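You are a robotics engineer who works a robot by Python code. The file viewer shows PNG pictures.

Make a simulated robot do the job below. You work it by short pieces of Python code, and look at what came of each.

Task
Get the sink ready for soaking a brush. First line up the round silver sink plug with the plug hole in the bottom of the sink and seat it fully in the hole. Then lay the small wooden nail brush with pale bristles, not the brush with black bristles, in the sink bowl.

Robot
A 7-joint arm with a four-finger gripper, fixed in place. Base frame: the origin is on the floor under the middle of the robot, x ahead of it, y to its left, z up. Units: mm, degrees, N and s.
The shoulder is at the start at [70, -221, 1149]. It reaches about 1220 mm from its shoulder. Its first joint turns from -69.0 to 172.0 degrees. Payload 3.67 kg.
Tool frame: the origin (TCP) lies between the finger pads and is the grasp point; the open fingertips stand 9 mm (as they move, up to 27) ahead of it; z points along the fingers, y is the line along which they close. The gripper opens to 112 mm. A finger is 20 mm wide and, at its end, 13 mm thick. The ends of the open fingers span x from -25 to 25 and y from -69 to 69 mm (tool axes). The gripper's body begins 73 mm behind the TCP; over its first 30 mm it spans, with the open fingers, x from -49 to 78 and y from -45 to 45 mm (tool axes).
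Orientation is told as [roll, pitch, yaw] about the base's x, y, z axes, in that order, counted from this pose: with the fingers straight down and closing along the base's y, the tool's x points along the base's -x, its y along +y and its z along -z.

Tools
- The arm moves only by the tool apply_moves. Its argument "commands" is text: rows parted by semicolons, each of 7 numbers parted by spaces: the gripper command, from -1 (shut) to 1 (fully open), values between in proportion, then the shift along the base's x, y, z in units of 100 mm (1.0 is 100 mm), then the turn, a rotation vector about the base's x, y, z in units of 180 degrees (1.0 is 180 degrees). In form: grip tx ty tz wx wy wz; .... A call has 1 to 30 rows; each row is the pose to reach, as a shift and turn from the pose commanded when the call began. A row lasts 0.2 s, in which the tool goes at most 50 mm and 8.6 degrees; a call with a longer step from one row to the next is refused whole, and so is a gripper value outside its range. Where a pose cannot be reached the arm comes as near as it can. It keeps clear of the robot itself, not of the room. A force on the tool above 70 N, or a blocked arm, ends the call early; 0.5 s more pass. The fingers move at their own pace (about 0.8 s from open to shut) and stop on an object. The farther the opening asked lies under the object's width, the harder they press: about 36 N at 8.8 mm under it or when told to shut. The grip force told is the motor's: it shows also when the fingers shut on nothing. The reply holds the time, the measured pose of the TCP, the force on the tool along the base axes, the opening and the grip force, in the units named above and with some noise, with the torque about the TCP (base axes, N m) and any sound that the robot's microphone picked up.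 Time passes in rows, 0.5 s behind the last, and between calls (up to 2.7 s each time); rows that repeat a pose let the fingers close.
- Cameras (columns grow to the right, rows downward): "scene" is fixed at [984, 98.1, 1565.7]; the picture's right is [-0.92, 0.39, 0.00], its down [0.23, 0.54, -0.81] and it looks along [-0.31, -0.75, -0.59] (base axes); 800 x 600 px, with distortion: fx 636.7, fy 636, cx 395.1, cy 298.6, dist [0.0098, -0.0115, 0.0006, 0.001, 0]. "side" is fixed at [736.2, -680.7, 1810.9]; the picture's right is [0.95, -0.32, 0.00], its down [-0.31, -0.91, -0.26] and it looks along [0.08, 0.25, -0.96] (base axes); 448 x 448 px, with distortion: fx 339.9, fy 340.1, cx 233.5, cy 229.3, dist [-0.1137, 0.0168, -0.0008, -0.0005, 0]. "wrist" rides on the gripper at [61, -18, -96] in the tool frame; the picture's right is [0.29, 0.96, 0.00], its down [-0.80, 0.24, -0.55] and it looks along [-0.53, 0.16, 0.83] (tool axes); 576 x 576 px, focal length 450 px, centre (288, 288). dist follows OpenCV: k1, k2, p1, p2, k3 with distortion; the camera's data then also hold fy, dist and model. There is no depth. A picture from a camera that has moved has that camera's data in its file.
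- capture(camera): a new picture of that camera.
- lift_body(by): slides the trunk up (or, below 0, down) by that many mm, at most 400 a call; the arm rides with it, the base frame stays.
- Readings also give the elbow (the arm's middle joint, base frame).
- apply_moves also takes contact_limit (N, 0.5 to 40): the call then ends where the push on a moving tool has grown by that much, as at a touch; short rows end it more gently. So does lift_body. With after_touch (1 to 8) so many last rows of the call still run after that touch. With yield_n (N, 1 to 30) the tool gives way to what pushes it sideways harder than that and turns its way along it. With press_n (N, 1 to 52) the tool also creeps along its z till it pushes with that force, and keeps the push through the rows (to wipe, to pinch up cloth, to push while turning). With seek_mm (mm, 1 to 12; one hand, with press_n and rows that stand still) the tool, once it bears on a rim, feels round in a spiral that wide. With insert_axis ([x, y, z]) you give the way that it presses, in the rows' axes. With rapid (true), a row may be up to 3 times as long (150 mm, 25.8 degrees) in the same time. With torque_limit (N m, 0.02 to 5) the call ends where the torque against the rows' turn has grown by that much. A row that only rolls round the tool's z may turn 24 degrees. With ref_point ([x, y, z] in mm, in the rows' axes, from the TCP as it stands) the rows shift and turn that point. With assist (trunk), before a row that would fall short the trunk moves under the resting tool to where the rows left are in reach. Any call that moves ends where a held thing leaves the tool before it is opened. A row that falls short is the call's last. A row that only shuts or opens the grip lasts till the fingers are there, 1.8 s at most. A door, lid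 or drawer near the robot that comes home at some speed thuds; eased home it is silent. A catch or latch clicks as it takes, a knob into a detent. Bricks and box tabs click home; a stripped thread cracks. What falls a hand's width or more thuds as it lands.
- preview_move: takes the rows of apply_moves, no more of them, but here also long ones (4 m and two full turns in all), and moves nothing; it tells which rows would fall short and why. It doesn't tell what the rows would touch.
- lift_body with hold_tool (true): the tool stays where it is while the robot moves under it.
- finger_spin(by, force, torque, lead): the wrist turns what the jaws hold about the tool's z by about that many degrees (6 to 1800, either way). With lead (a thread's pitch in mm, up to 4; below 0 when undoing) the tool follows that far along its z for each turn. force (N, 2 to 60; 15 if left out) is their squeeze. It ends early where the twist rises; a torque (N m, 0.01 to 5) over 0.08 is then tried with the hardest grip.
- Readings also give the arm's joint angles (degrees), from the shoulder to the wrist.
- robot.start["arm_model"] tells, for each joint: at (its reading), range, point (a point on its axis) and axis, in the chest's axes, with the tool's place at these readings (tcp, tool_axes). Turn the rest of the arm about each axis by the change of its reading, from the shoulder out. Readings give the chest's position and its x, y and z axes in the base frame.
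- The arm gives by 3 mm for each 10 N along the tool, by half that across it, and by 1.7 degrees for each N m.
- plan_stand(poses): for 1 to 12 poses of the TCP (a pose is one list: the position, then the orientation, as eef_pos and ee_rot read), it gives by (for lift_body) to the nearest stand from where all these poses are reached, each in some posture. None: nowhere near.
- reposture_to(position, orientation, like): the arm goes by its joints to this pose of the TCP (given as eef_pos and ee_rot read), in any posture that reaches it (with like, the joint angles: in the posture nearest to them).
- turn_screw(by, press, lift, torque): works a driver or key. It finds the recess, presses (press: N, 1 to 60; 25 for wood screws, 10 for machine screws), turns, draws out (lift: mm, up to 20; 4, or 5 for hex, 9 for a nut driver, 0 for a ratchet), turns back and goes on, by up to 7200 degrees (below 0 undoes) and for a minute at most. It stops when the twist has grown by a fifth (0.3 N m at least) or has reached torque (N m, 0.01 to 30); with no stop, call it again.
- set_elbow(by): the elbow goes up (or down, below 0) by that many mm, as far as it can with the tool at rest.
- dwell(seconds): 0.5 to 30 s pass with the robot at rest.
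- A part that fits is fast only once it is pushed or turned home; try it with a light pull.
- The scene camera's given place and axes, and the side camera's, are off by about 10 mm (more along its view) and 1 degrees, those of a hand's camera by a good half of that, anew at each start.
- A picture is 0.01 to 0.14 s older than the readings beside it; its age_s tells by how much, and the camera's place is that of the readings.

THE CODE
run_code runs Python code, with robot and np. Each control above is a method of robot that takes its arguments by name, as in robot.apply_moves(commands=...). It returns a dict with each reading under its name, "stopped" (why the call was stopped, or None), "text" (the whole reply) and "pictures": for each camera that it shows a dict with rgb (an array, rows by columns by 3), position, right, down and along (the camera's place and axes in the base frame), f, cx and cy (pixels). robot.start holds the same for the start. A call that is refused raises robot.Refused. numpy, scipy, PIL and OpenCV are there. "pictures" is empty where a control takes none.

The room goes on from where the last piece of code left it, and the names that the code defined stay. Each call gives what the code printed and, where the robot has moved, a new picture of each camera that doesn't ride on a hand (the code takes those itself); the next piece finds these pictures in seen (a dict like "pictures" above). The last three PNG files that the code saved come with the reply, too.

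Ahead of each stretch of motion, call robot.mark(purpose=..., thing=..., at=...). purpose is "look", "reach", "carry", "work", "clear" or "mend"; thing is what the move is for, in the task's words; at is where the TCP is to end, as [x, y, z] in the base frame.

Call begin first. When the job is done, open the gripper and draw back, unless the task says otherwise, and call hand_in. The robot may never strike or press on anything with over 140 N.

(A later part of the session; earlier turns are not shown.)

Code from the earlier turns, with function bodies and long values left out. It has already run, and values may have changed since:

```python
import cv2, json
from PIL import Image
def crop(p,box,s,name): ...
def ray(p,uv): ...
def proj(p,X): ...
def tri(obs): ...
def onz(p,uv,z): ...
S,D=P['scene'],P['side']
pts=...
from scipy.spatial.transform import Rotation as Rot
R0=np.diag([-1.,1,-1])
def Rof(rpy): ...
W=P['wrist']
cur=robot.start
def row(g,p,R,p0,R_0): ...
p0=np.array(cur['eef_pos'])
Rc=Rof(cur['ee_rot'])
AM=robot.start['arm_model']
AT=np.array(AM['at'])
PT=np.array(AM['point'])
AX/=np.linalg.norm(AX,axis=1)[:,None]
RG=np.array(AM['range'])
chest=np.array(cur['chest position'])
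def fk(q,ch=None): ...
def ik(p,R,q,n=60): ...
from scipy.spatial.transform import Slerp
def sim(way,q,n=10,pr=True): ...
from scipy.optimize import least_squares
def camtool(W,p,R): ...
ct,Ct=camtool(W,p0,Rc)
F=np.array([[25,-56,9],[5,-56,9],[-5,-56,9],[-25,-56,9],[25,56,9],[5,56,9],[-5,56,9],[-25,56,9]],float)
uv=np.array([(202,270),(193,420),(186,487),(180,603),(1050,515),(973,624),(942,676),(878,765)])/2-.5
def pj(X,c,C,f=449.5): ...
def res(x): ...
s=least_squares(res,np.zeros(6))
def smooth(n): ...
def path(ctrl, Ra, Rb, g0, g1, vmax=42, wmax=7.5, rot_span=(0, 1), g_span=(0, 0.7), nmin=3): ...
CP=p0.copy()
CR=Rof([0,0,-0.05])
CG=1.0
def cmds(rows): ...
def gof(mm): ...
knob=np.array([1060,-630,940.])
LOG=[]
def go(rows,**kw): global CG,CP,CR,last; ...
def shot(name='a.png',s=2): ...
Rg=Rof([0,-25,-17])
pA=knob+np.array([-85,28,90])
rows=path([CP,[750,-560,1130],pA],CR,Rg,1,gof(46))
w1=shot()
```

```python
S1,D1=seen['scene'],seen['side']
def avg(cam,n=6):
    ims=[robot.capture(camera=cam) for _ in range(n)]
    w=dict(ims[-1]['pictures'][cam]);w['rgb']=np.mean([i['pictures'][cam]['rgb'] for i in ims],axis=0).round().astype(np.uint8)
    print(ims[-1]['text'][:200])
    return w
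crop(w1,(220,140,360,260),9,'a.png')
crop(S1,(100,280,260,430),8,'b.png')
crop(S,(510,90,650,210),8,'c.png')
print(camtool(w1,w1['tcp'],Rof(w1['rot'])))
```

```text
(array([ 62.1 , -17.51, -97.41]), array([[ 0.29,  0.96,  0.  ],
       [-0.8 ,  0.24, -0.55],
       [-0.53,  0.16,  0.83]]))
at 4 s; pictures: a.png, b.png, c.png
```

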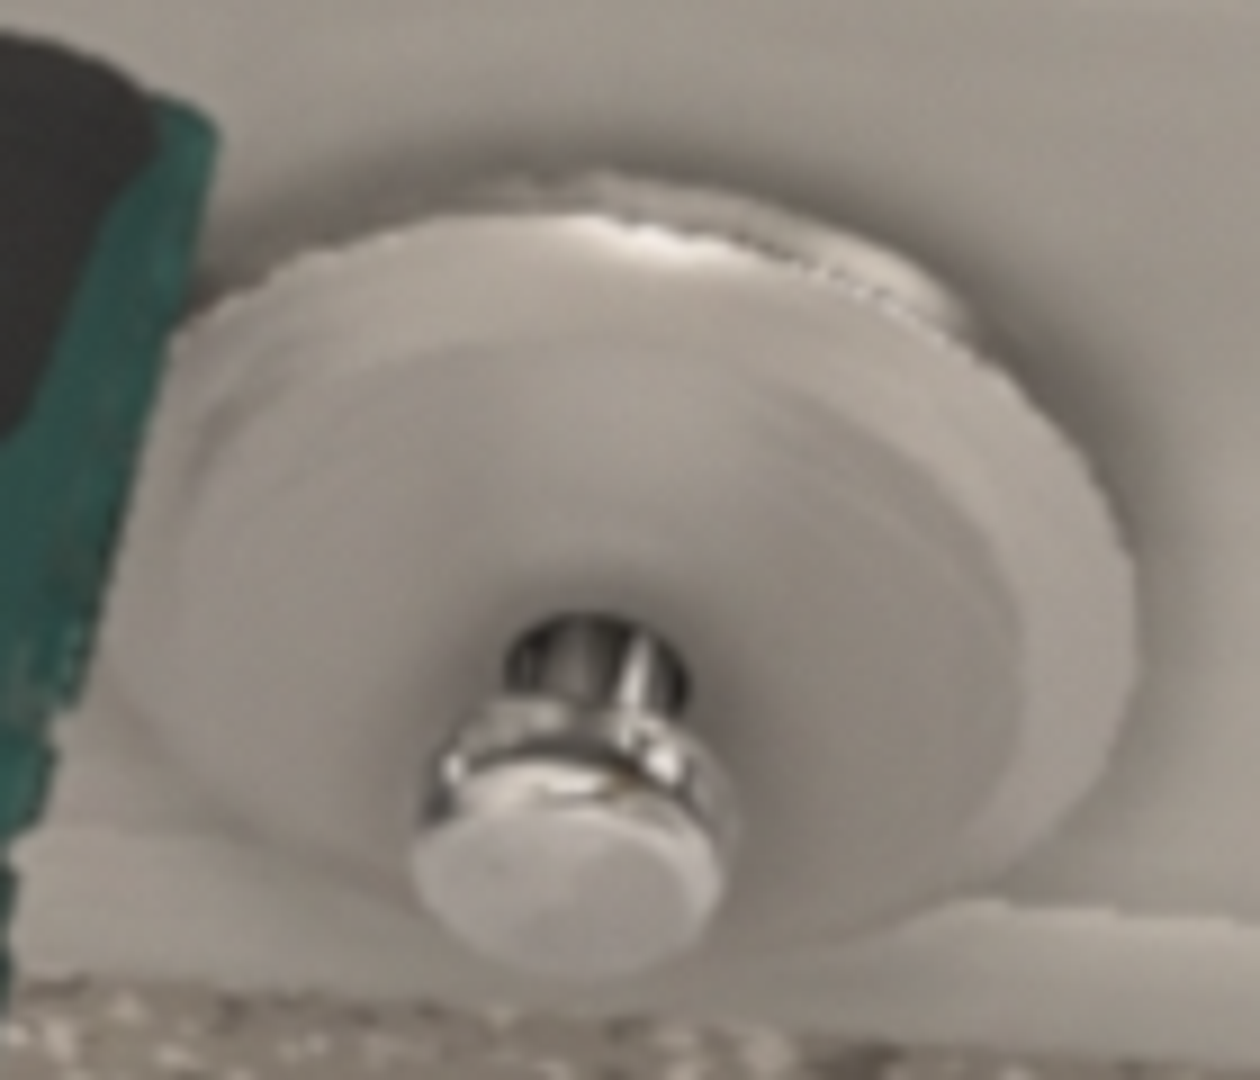

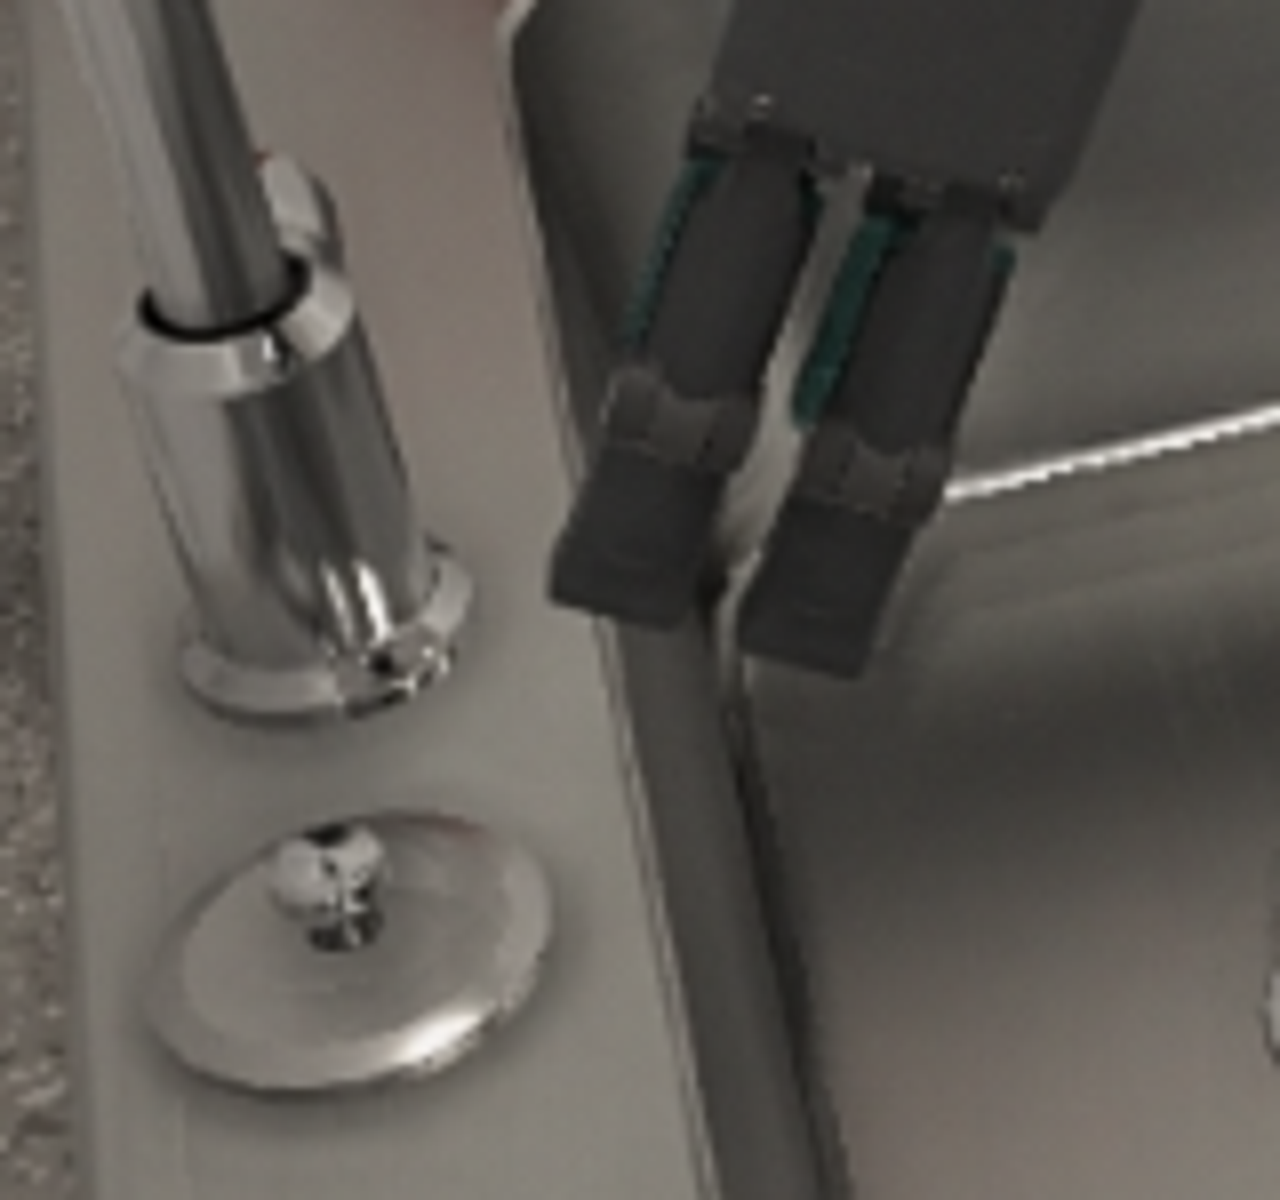

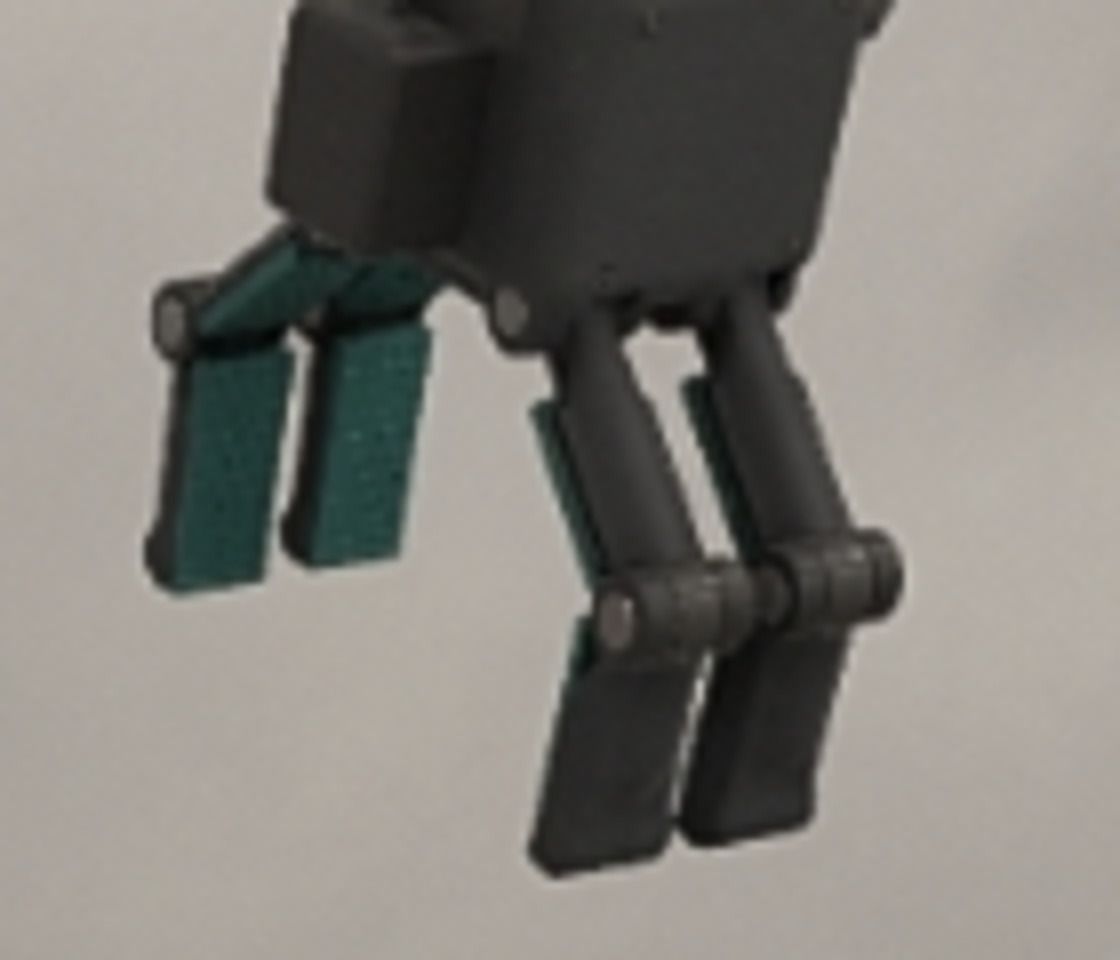

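```python
for i in range(4):
    r=robot.capture(camera='wrist');print({k:v for k,v in r.items() if k not in('pictures','text')},r['pictures']['wrist']['position'],r['pictures']['wrist']['along']*1000)
def px(box,s,u,v): return (box[0]+u/s-.5,box[1]+v/s-.5)
def adj(p,x,Rt=None):
    q=dict(p);d=x[:3];w=np.radians(x[3:6])
    if Rt is not None: d=Rt@d;w=Rt@w;q['cx']=q['cy']=287.5
    R=Rot.from_rotvec(w).as_matrix();q['position']=np.array(p['position'])+d
    for k in('right','down','along'):q[k]=R@np.array(p[k])
    return q
W['tcp']=p0;W['rot']=cur['ee_rot']
R1=Rof(w1['rot'])
# unknown points
obs={'drain':[('S',pts['drain'][0]),('D',pts['drain'][1]),(W,(266/2-.5,681/2-.5))],
'brush':[('S',px((390,400),5,283,185)),('D',px((130,130),4,237,359)),(W,(810/2-.5,858/2-.5))],
'corner':[('S',px((60,100),3,1281,884)),('D',px((130,130),4,130,512)),(W,(746/2-.5,647/2-.5))],
'disc':[('S',px((100,280),8,350,951)),('D',pts['plugdisc'][1]),(w1,px((220,140),9,600,612))],
'knobtop':[('S',px((100,280),8,323,862)),('D',pts['knob'][1]),(w1,px((220,140),9,567,895))],
'corner2':[('S',px((60,100),3,175,1215)),('D',px((130,130),4,803,298)),(w1,(1125/2,538/2))],
}
sig={'corner2':3,'brush':1.5,'corner':1.5}
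names=list(obs)
X0=np.array([tri([({'S':S,'D':D}.get(c) if isinstance(c,str) else c,u) for c,u in obs[n]])[0] for n in names])
def unpack(x):
    return adj(S,x[0:6]),adj(D,x[6:12]),x[12:18],x[18],x[19:].reshape(-1,3)
def resid(x):
    Sa,Da,xw,zt,X=unpack(x);out=[x[0:3]/8,x[3:6]/.7,x[6:9]/8,x[9:12]/.7,xw[:3]/4,xw[3:]/.4]
    for n,Xi in zip(names,X):
        for c,u in obs[n]:
            cam={'S':Sa,'D':Da}[c] if isinstance(c,str) else adj(c,xw,Rof(c['rot']))
            out.append((proj(cam,Xi)[0]-u)/sig.get(n,.8))
    out.append((proj(adj(W,xw,Rc),F@Rc.T+p0)-uv).ravel()/3)
    F1=np.array([[25,-23.1,zt],[25,23.1,zt],[5,23.1,zt],[-5,23.1,zt],[-25,23.1,zt]])
    u1=np.array([(489,307),(802,399),(748,511),(725,563),(681,654)])/2-.5
    out.append((proj(adj(w1,xw,R1),F1@R1.T+w1['tcp'])-u1).ravel()/3)
    Fs=np.array([[-25,-56,9],[-5,-56,9],[5,-56,9],[25,-56,9],[-25,67,9],[25,67,9]])
    us=[px((510,90),8,*a) for a in[(175,594),(265,581),(311,568),(399,556),(552,879),(815,824)]]
    out.append((proj(Sa,Fs@Rc.T+p0)-us).ravel()/1.2)
    Fs=np.array([[-25,33,zt],[-5,33,zt],[5,33,zt],[25,33,zt]])
    us=[px((100,280),8,*a) for a in[(549,600),(680,632),(735,648),(862,682)]]
    out.append((proj(Sa,Fs@R1.T+w1['tcp'])-us).ravel()/1.2)
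    return np.concatenate(out)
sol=least_squares(resid,np.r_[np.zeros(18),25,X0.ravel()])
Sa,Da,xw,zt,X=unpack(sol.x);print(sol.x[:19]);print(dict(zip(names,X)));print(sol.fun)
w1a=adj(w1,xw,R1)
for nm,wpx in[('disc',1070/9),('knobtop',322/9),('disc',185/9)]:
    print(nm,wpx*((X[names.index(nm)]-w1a['position'])@w1a['along'])/449.5)
```

```text
{'stopped': None, 'taken': ''} [ 876.9 -592.1 1091.5] [ 840.3  -90.8 -534.5]
{'stopped': None, 'taken': ''} [ 876.9 -592.1 1091.5] [ 840.3  -90.8 -534.5]
{'stopped': None, 'taken': ''} [ 876.9 -592.1 1091.5] [ 840.3  -90.8 -534.5]
{'stopped': None, 'taken': ''} [ 876.9 -592.1 1091.5] [ 840.3  -90.8 -534.5]
[-3.6  -0.05 -5.42  0.32  0.18  0.59  1.34  1.71  1.08  0.31 -0.33  0.6
  2.15 -3.4  -0.28  0.12 -0.23  0.1  23.47]
{'drain': array([ 858.53, -718.76,  738.75]), 'brush': array([ 710.61, -383.82,  941.01]), 'corner': array([ 607.95, -458.35,  908.23]), 'disc': array([1064.48, -623.67,  917.23]), 'knobtop': array([1064.26, -622.68,  940.1 ]), 'corner2': array([1105.74, -454.42,  913.45])}
[-0.45 -0.01 -0.68  0.46  0.26  0.84  0.17  0.21  0.13  0.44 -0.48  0.85
  0.54 -0.85 -0.07  0.31 -0.57  0.24 -0.19 -0.26  0.07 -0.25  0.13 -0.22
  0.39  0.12  0.07 -0.18 -0.33  0.13  0.51  0.46 -0.27  0.84 -0.23  0.44
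  0.19  0.24 -0.09  0.11 -0.07  0.12 -0.04 -0.09  0.06 -0.29 -0.02 -0.06
  0.49  0.25  0.35 -0.1  -0.11  0.17  0.45 -0.38  0.2   0.29  0.61  0.24
  0.29  0.42  0.69 -0.63  0.58  0.15  0.02 -0.15  0.48 -0.05 -0.98 -0.58
 -0.59 -0.55 -0.55  0.24 -0.69  0.22 -0.5   0.55 -0.13  0.05 -0.01 -0.29
 -0.1   0.23  0.05 -0.19  0.85 -0.2  -1.25  0.39  0.06 -0.04 -0.47 -0.02
  0.28 -0.03 -0.15 -0.3 ]
disc 67.55285104763219
knobtop 19.339840674192686
disc 11.67969854561865
at 4 s; pictures: none, as the robot has not moved
```

```python
kc=np.array([1064.3,-623,935.5])
off=np.array([15,0,17.4])
G=kc-Rg@off;print(G)
pB=G+np.array([-10,3,32.])
rows=path([CP,[1035,-615,1018],pB],CR,Rg,CG,CG,vmax=30)
pv=robot.preview_move(commands=cmds(rows+[(CG,G,Rg),(CG,G+[4,-1,0],Rg)]));print(pv['text'])
if 'every row' in pv['text']:
    robot.mark(purpose='reach',thing='round silver sink plug',at=G.tolist())
    r=go(rows);w2=shot()
    print(camtool(w2,w2['tcp'],Rof(w2['rot']))[0])
    R2=Rof(w2['rot']);print(proj(adj(w2,xw,R2),X[3:5]))
    crop(w2,(200,110,440,330),5,'b.png')
```

```text
[1070.27 -624.82  957.61]
every row is in reach
clock: 5.4
eef_pos: [1061.8, -623.4, 988.4]
ee_rot: [0.2, -24.9, -16.9]
ft_force: [-0.5, 0.2, 0.6]
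ft_torque: [-0.02, 0.01, 0.0]
opening: 46.5
grip_force: 0.0
joint angles: [98.1, 6.9, -71.8, 34.4, -99.9, 63.2, 154.8]
elbow: [579.7, -319.6, 1210.8]
joints allow a turn about the tool's z of: [10.0, -330.0]
trunk travel left (down, up): [-597.0, 243.0]
chest position: [0.8, 0.2, 1149.8]
chest axes: [[1.0, 0.0, -0.0003], [0.0, 1.0, 0.0005], [0.0003, -0.0005, 1.0]]
[ 60.79 -19.66 -98.18]
[[324.93 124.2 ]
 [322.49 169.35]]
at 5 s; pictures: scene, side, a.png, b.png
```

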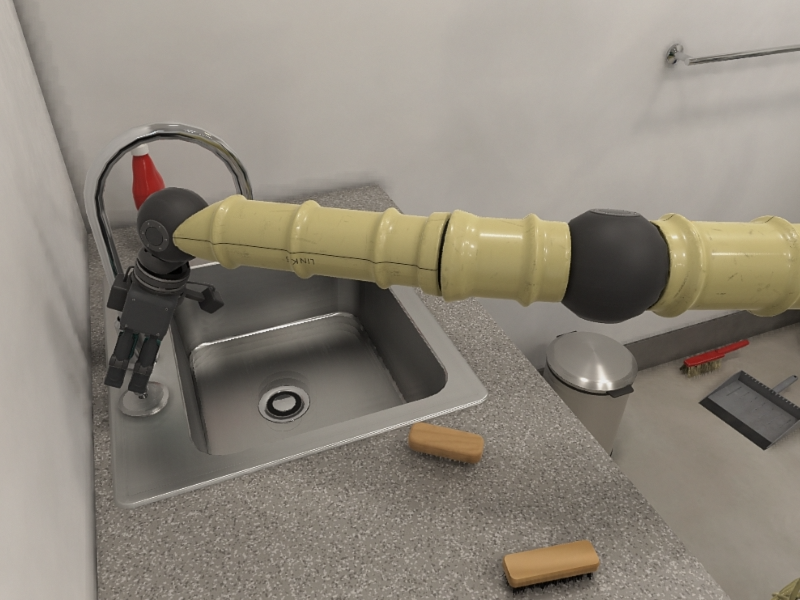

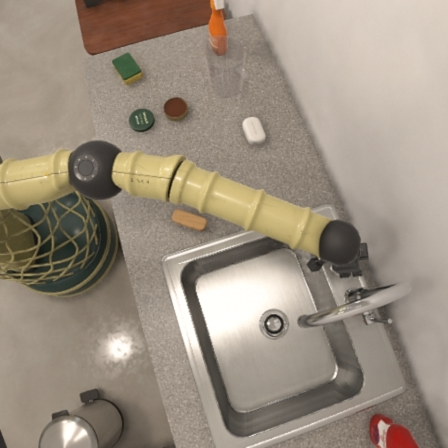

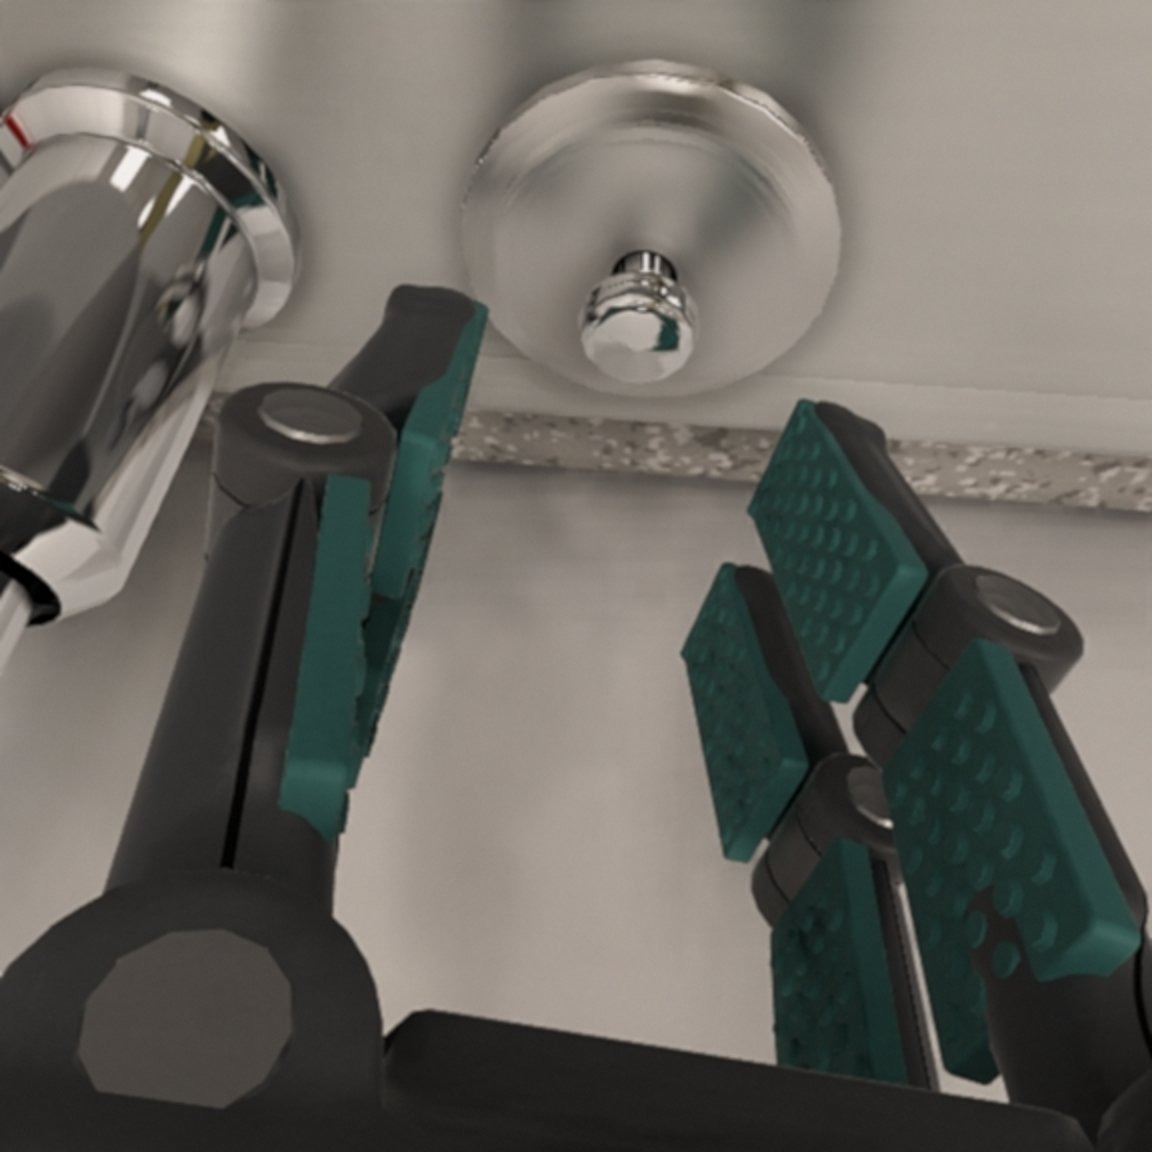

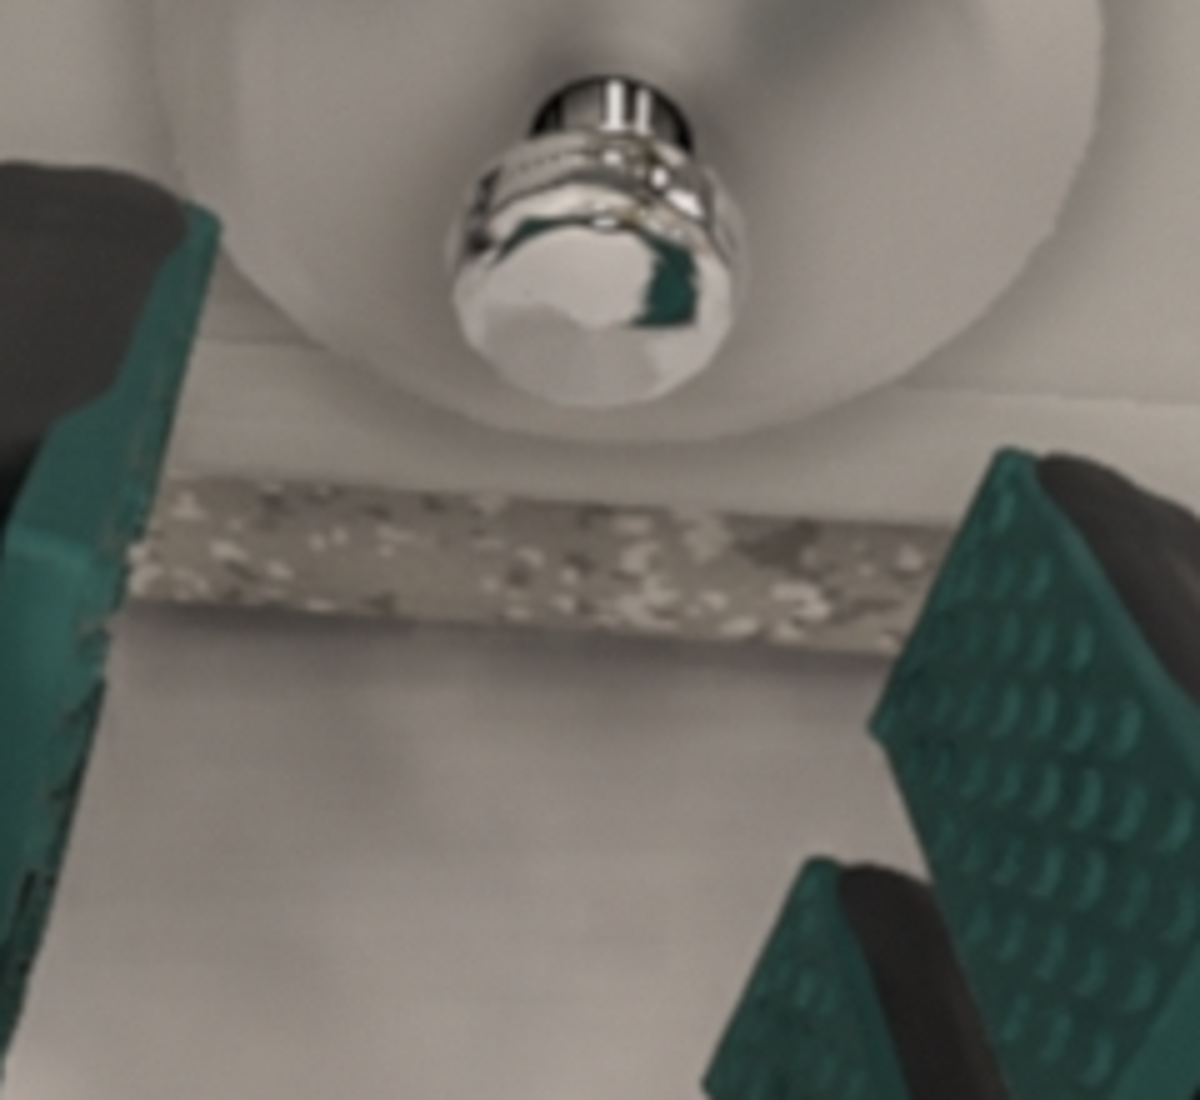

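```python
Ctm=np.mean([camtool(w,w['tcp'],Rof(w['rot']))[1] for w in(W,w1,w2)],axis=0);Ctm=Rot.from_matrix(Ctm).as_matrix()
ctm=np.array([61.3,-18.4,-96.4])
def toolof(w):
    C=np.array([w['right'],w['down'],w['along']]);R=Rot.from_matrix(C.T@Ctm).as_matrix();return np.array(w['position'])-R@ctm,R
def rpy(R): return Rot.from_matrix(R@R0).as_euler('xyz',degrees=True)
for w,c in((W,p0),(w1,pA),(w2,pB)):
    p,R=toolof(w);print(p,w['tcp'],c,rpy(R),w['rot']);w['tcp0']=w['tcp'];w['rot0']=w['rot'];w['tcp']=p;w['rot']=rpy(R)
p0=W['tcp'];Rc=Rof(W['rot']);R1=Rof(w1['rot']);R2=Rof(w2['rot'])
obs['knobtop'].append((w2,px((200,110),5,592,312)))
sol=least_squares(resid,sol.x)
Sa,Da,xw,zt,X=unpack(sol.x);print(sol.x[:19]);print(dict(zip(names,X)));print(np.abs(sol.fun).max())
w1a=adj(w1,xw,R1);w2a=adj(w2,xw,R2)
def circfit(sets,x0):
    def f(x): return np.concatenate([[np.linalg.norm(onz(c,u,x[2])[:2]-x[:2])-x[3] for u in us] for c,us in sets])
    s=least_squares(f,x0);return s.x,np.abs(s.fun).max()
rim1=[px((220,140),9,*a) for a in[(180,335),(300,258),(450,216),(600,218),(800,268),(1000,372),(1100,490),(1139,620),(1100,760),(1000,865),(800,945),(300,860),(160,750)]]
rim2=[(a/2-.5,b/2-.5) for a,b in[(462,225),(480,157),(540,99),(650,72),(780,118),(825,172),(842,228),(822,312),(760,372),(650,396),(540,364),(490,318)]]
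print('rim',circfit([(w1a,rim1),(w2a,rim2)],[1064,-623,917,34]))
st1=[px((220,140),9,*a) for a in[(503,668),(525,628),(590,611),(655,630),(690,680)]]
st2=[px((200,110),5,*a) for a in[(529,132),(555,92),(610,75),(665,97),(694,148)]]
print('stem',circfit([(w1a,st1),(w2a,st2)],[1064,-623,920,6]))
def circ(c,r,n=48):
    a=np.linspace(0,2*np.pi,n);return np.c_[c[0]+r*np.cos(a),c[1]+r*np.sin(a),np.full(n,c[2])]
def overlay(cam,curves,box,s,name):
    im=Image.fromarray(cam['rgb']).crop(box);im=np.array(im.resize((im.width*s,im.height*s),Image.BICUBIC))
    for cv in curves:
        for q in (proj(cam,cv)+.5-box[:2])*s: cv2.circle(im,tuple(int(a) for a in q.round()),2,(255,0,0),-1)
    Image.fromarray(im).save(name)
kt=X[4]
cs=[circ(kt-[0,0,2.5],9),circ(kt-[0,0,7],9.7)]
overlay(w1a,cs,(250,190,320,260),12,'a.png');overlay(w2a,cs,(270,110,370,210),9,'b.png')
```

```text
[ 426.06 -597.27 1166.26] [ 427.  -596.5 1166.2] [ 427.  -596.5 1166.2] [ 0.14  0.08 -0.01] [0.0, 0.0, -0.1]
[ 974.07 -602.46 1029.53] [ 974.9 -603.4 1028.9] [ 975. -602. 1030.] [ -0.23 -24.74 -16.71] [-0.2, -24.7, -16.6]
[1061.18 -624.64  990.29] [1061.8 -623.4  988.4] [1060.27 -621.82  989.61] [  0.13 -24.95 -16.89] [0.2, -24.9, -16.9]
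[-5.35  4.11 -5.96  0.21  0.2   0.8   1.21  1.51  2.85  0.2  -0.34  0.66
  3.31 -3.21 -0.8   0.34 -0.15  0.19 25.9 ]
{'drain': array([ 859.14, -721.6 ,  735.76]), 'brush': array([ 709.9 , -384.47,  939.16]), 'corner': array([ 607.1 , -459.32,  906.69]), 'disc': array([1065.7 , -624.57,  914.31]), 'knobtop': array([1066.32, -624.13,  937.25]), 'corner2': array([1106.55, -453.82,  911.09])}
1.3358618037740655
rim (array([1069.7 , -624.85,  912.01,   34.87]), np.float64(0.847082956837049))
stem (array([1071.24, -624.88,  914.71,    6.15]), np.float64(0.14884385134659084))
at 5 s; pictures: a.png, b.png
```

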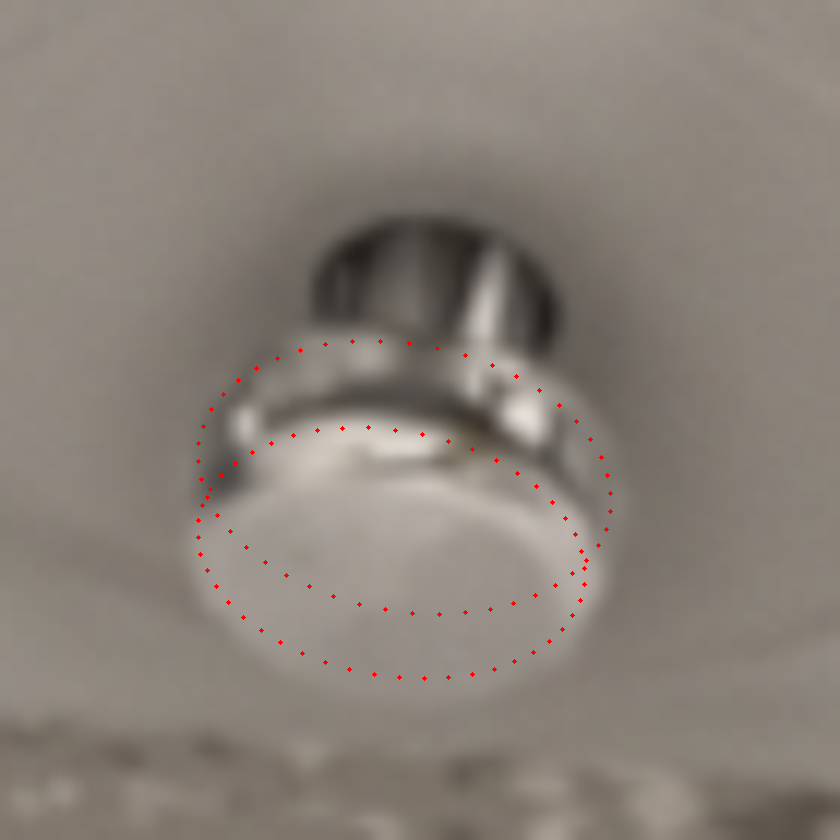

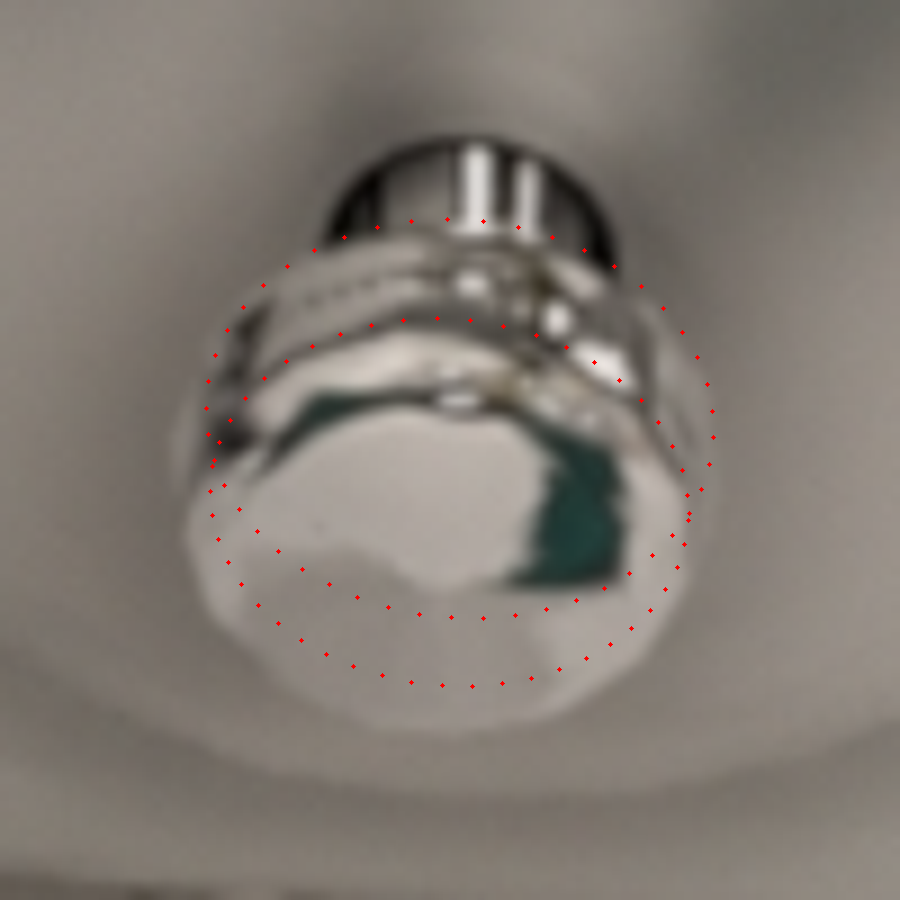

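```python
kc=np.array([1066.5,-622.8,932.8]);G=kc-Rg@off
rows=path([CP,G+[0,0,12],G],CR,Rg,CG,gof(34),vmax=12)
pv=robot.preview_move(commands=cmds(rows));print(pv['text'])
if 'every row' in pv['text']:
    robot.mark(purpose='reach',thing='round silver sink plug',at=G.tolist())
    r=go(rows,contact_limit=6);w3=shot()
    print(G,toolof(w3)[0])
    S3=robot.capture(camera='scene')['pictures']['scene'];crop(S3,(90,330,190,430),10,'b.png')
```

```text
every row is in reach
clock: 7.4
eef_pos: [1072.6, -624.0, 955.0]
ee_rot: [0.2, -24.8, -16.9]
ft_force: [-0.8, 0.4, 1.2]
ft_torque: [-0.02, 0.04, -0.04]
opening: 33.6
grip_force: 0.3
joint angles: [94.9, 9.6, -71.9, 28.1, -99.9, 62.3, 158.2]
elbow: [576.5, -341.0, 1181.2]
joints allow a turn about the tool's z of: [10.0, -330.0]
trunk travel left (down, up): [-597.0, 243.0]
chest position: [0.6, 0.2, 1149.8]
chest axes: [[1.0, 0.0, -0.0001], [0.0, 1.0, 0.0006], [0.0001, -0.0006, 1.0]]
[1072.47 -624.62  954.91] [1072.51 -624.65  955.9 ]
at 7 s; pictures: scene, side, a.png, b.png
```

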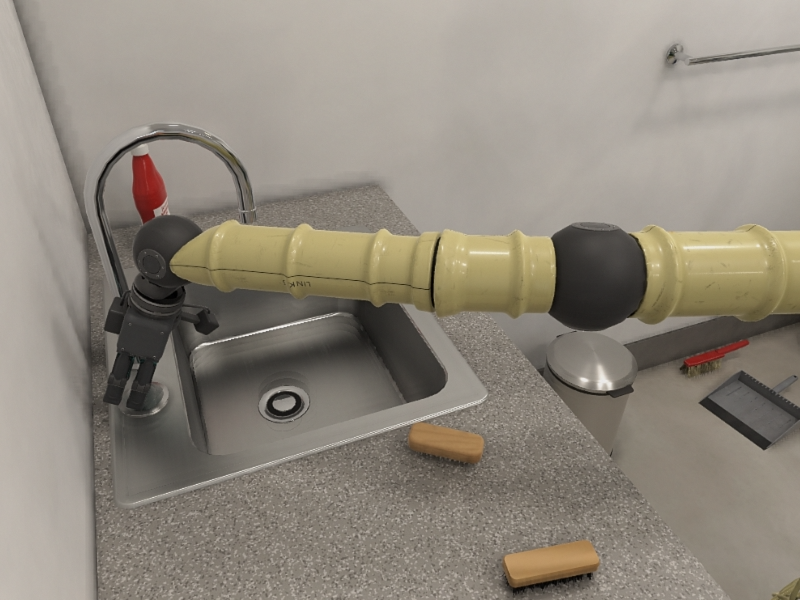

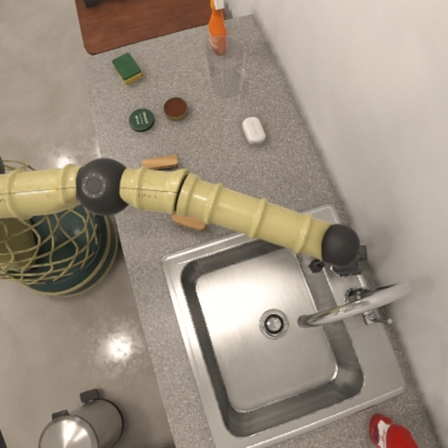

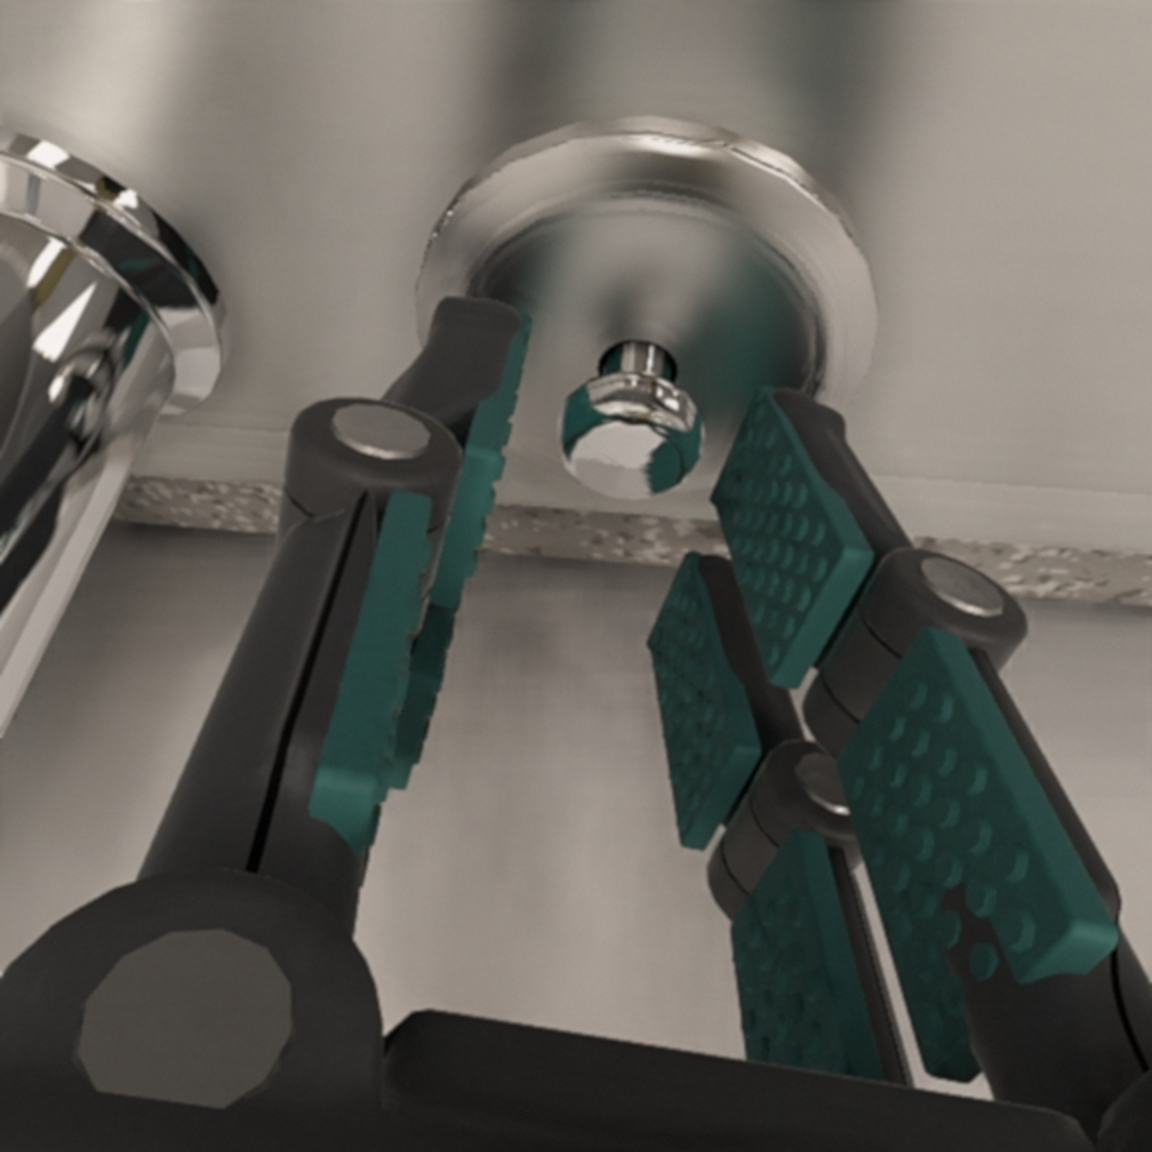

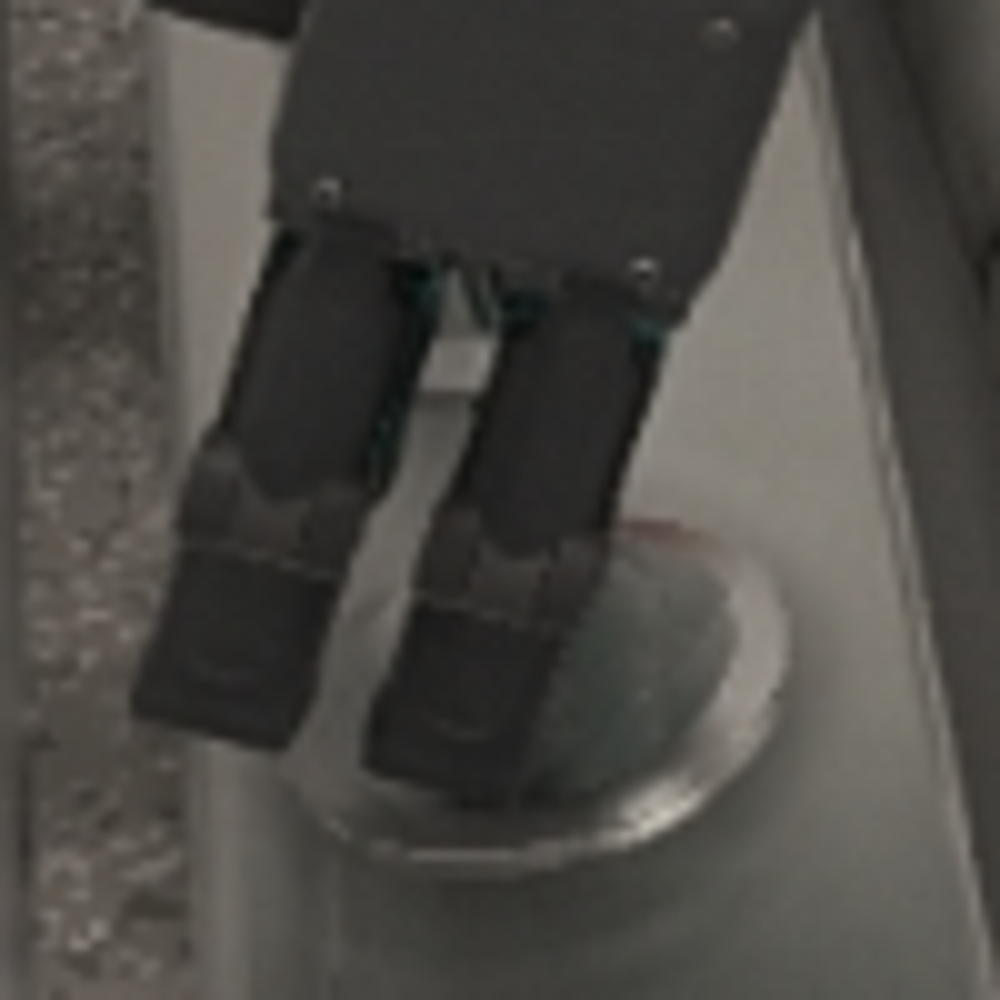

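```python
p3,R3=toolof(w3);w3a=adj(w3,xw,R3)
rim3=[(a/2-.5,b/2-.5) for a,b in[(416,300),(430,240),(470,190),(540,148),(645,129),(750,152),(825,205),(865,262),(877,320),(860,385)]]
st3=[(a/2-.5,b/2-.5) for a,b in[(599,366),(610,348),(638,340),(664,350),(677,372)]]
for sets in([(w1a,rim1),(w2a,rim2),(w3a,rim3)],[(w1a,rim1),(w3a,rim3)],[(w2a,rim2),(w3a,rim3)]): print('rim',circfit(sets,[1064,-623,917,34]))
rimS=[px((100,280),8,*a) for a in[(146,1000),(175,920),(250,852),(410,812),(500,835),(553,905),(520,995),(420,1065),(290,1090),(190,1062)]]
print('rim+S',circfit([(w3a,rim3),(Sa,rimS)],[1064,-623,917,34]))
print('stem',circfit([(w1a,st1),(w2a,st2),(w3a,st3)],[1064,-623,920,6]))
for z in(912,914,916,918):
    s_=least_squares(lambda x:[np.linalg.norm(onz(w3a,u,z)[:2]-x[:2])-x[2] for u in rim3],[1066,-624,34]).x
    o,v=ray(w3a,(631/2-.5,433/2-.5));k=o+v*(s_[0]-o[0])/v[0]
    sS=least_squares(lambda x:[np.linalg.norm(onz(Sa,u,z)[:2]-x[:2])-x[2] for u in rimS],[1066,-624,34]).x
    print(z,s_,sS,k,'tool',R3.T@(k-p3))
Ft=np.array([[25,-16.8,26.3],[25,16.8,26.3],[5,16.8,26.3],[-5,16.8,26.3],[-25,16.8,26.3]])
print((proj(w3a,Ft@R3.T+p3)+.5)*2)
Fs=np.array([[-25,27,26],[-5,27,26],[5,27,26],[25,27,26]]);print((proj(Sa,Fs@R3.T+p3)+.5-[90,330])*10)
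```

```text
rim (array([1068.53, -624.22,  913.22,   34.62]), np.float64(1.2581907882221515))
rim (array([1066.01, -623.66,  915.3 ,   33.81]), np.float64(1.1783169486597558))
rim (array([1070.27, -624.04,  911.52,   35.29]), np.float64(0.9634216268643385))
rim+S (array([1065.31, -622.98,  917.07,   33.87]), np.float64(1.2360785571924993))
stem (array([1070.17, -624.19,  916.02,    6.09]), np.float64(1.2051449263490577))
912 [1069.4  -623.15   34.88] [1065.8  -628.72   34.44] [1069.4  -622.92  929.82] tool [14.08  0.66 22.23]
914 [1067.53 -623.03   34.22] [1065.53 -626.47   34.34] [1067.53 -622.8   931.48] tool [15.04  0.24 19.96]
916 [1065.66 -622.9    33.55] [1065.26 -624.21   34.23] [1065.66 -622.68  933.14] tool [16.01 -0.18 17.68]
918 [1063.79 -622.78   32.89] [1064.99 -621.95   34.12] [1063.79 -622.56  934.8 ] tool [16.97 -0.61 15.41]
[[534.97 317.81]
 [759.87 383.81]
 [709.57 500.46]
 [687.18 552.37]
 [646.98 645.58]]
[[134.59 712.16]
 [289.39 748.31]
 [365.95 766.18]
 [517.42 801.55]]
at 7 s; pictures: none, as the robot has not moved
```

```python
robot.mark(purpose='reach',thing='round silver sink plug',at=CP.tolist())
r=go([(-1,CP,CR)]);w4=shot()
```

```text
clock: 8.1
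eef_pos: [1072.5, -623.7, 955.0]
ee_rot: [0.2, -25.0, -17.0]
ft_force: [-0.1, 1.2, 3.4]
mean force: [-0.12, 0.04, 1.52]
ft_torque: [0.02, 0.04, -0.05]
opening: 20.5
grip_force: 35.5
joint angles: [95.0, 9.2, -71.7, 29.0, -99.7, 61.9, 157.6]
elbow: [575.8, -338.8, 1182.1]
joints allow a turn about the tool's z of: [10.0, -330.0]
trunk travel left (down, up): [-597.0, 243.0]
chest position: [0.7, 0.5, 1149.8]
chest axes: [[1.0, 0.0, -0.0003], [0.0, 1.0, 0.0003], [0.0003, -0.0003, 1.0]]
at 8 s; pictures: scene, side, a.png
```

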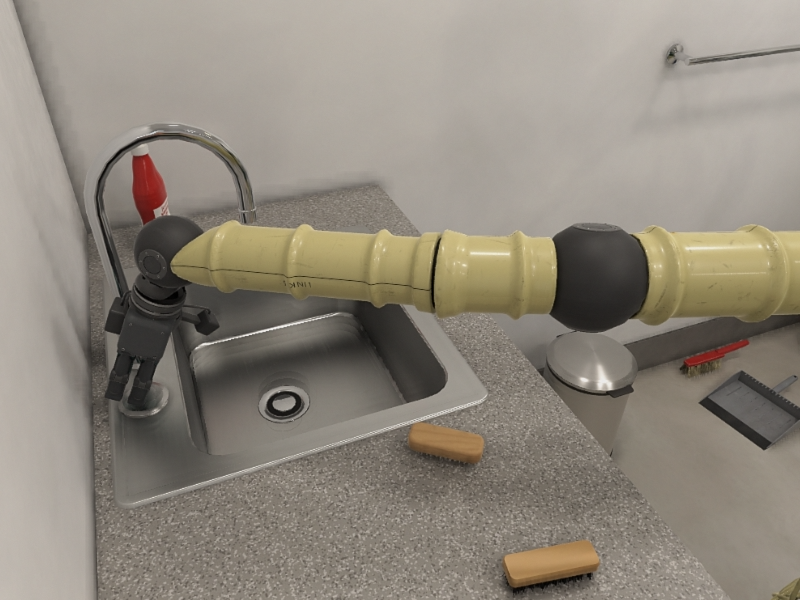

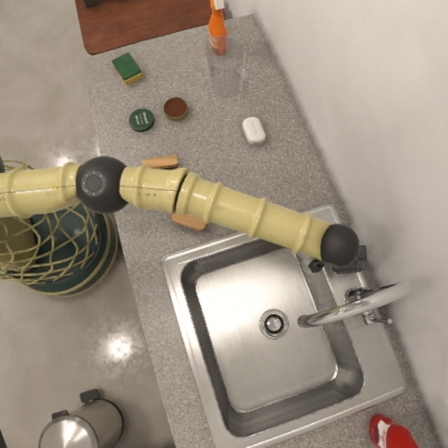

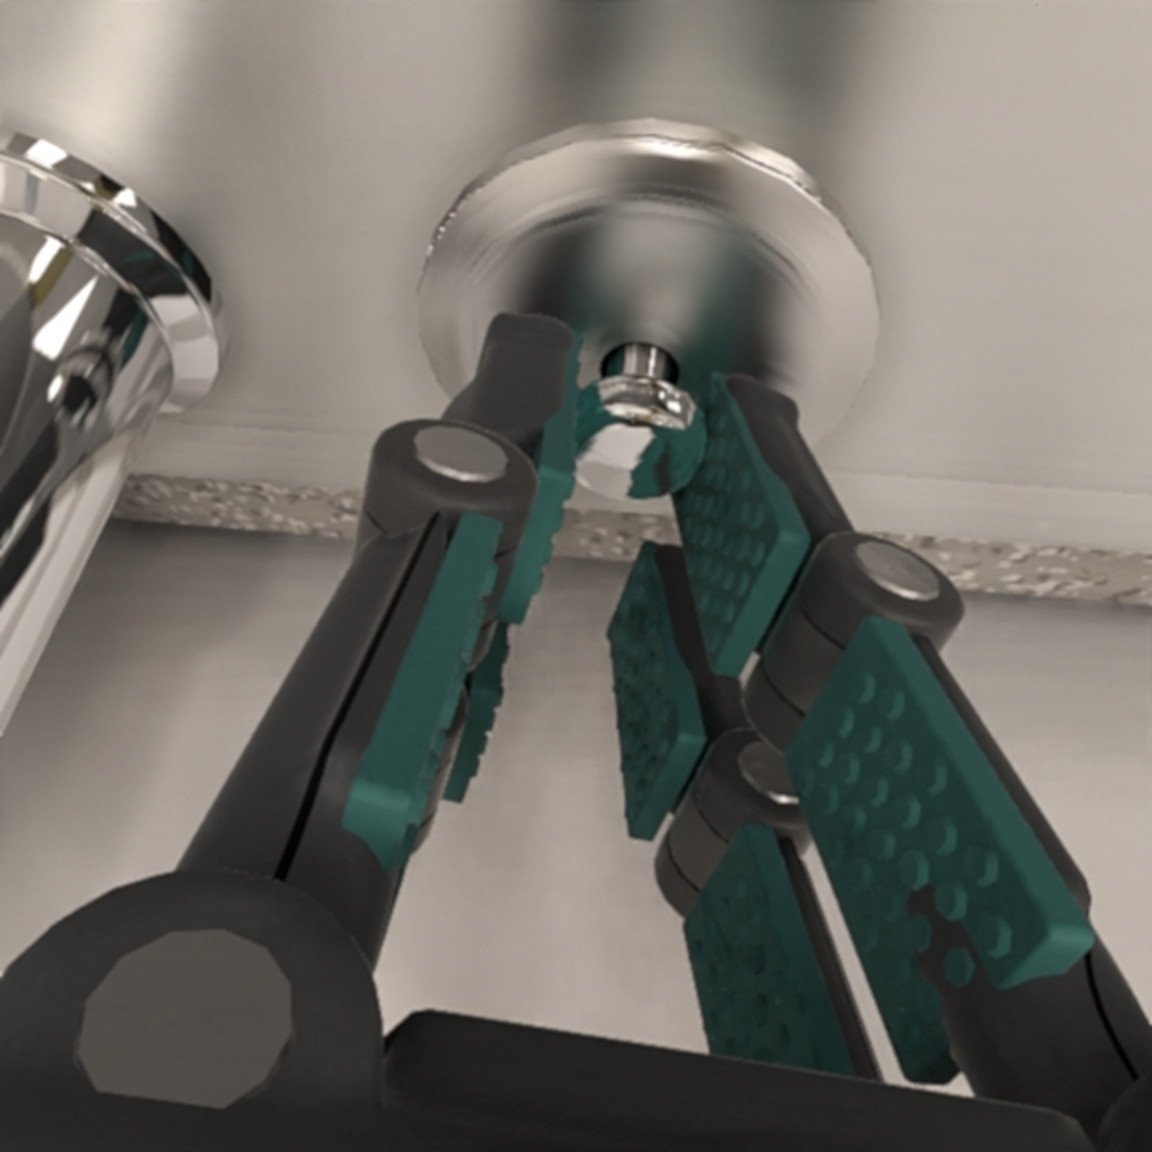

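```python
G0=CP.copy();p4,R4=toolof(w4)
pC=np.array([856,-654,815.])
rows=path([CP,CP+[-8,2,70],[965,-612,1030],[865,-612,975],pC],CR,Rg,-1,-1,vmax=36)
for g,p,R in rows: print(p)
pv=robot.preview_move(commands=cmds(rows+[(-1,[865,-721,775],Rg)]));print(pv['text'])
if 'every row' in pv['text']:
    robot.mark(purpose='carry',thing='round silver sink plug',at=[865,-721,780])
    r=go(rows);w5=shot()
```

```text
[1069.58 -624.11  967.84]
[1054.99 -622.36  989.61]
[1025.37 -619.88 1003.58]
[ 992.36 -618.3  1004.19]
[ 960.52 -618.14  995.11]
[ 931.82 -619.61  978.61]
[ 907.46 -622.73  956.34]
[ 888.07 -627.4   929.85]
[ 873.67 -633.37  900.56]
[ 863.88 -640.36  869.63]
[ 858.68 -646.96  842.45]
[ 856.64 -651.61  824.16]
[ 856. -654.  815.]
every row is in reach
clock: 11.9
eef_pos: [856.4, -653.3, 816.3]
ee_rot: [0.2, -25.1, -17.0]
ft_force: [-0.2, 0.3, -0.5]
ft_torque: [0.0, 0.03, -0.03]
opening: 20.5
grip_force: 36.0
joint angles: [100.7, -2.2, -58.9, 79.6, -81.5, 50.1, 112.0]
elbow: [585.5, -234.8, 1229.8]
joints allow a turn about the tool's z of: [60.0, -330.0]
trunk travel left (down, up): [-597.0, 243.0]
chest position: [0.7, 0.3, 1149.4]
chest axes: [[1.0, 0.0, -0.0002], [0.0, 1.0, 0.0004], [0.0002, -0.0004, 1.0]]
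at 12 s; pictures: scene, side, a.png
```

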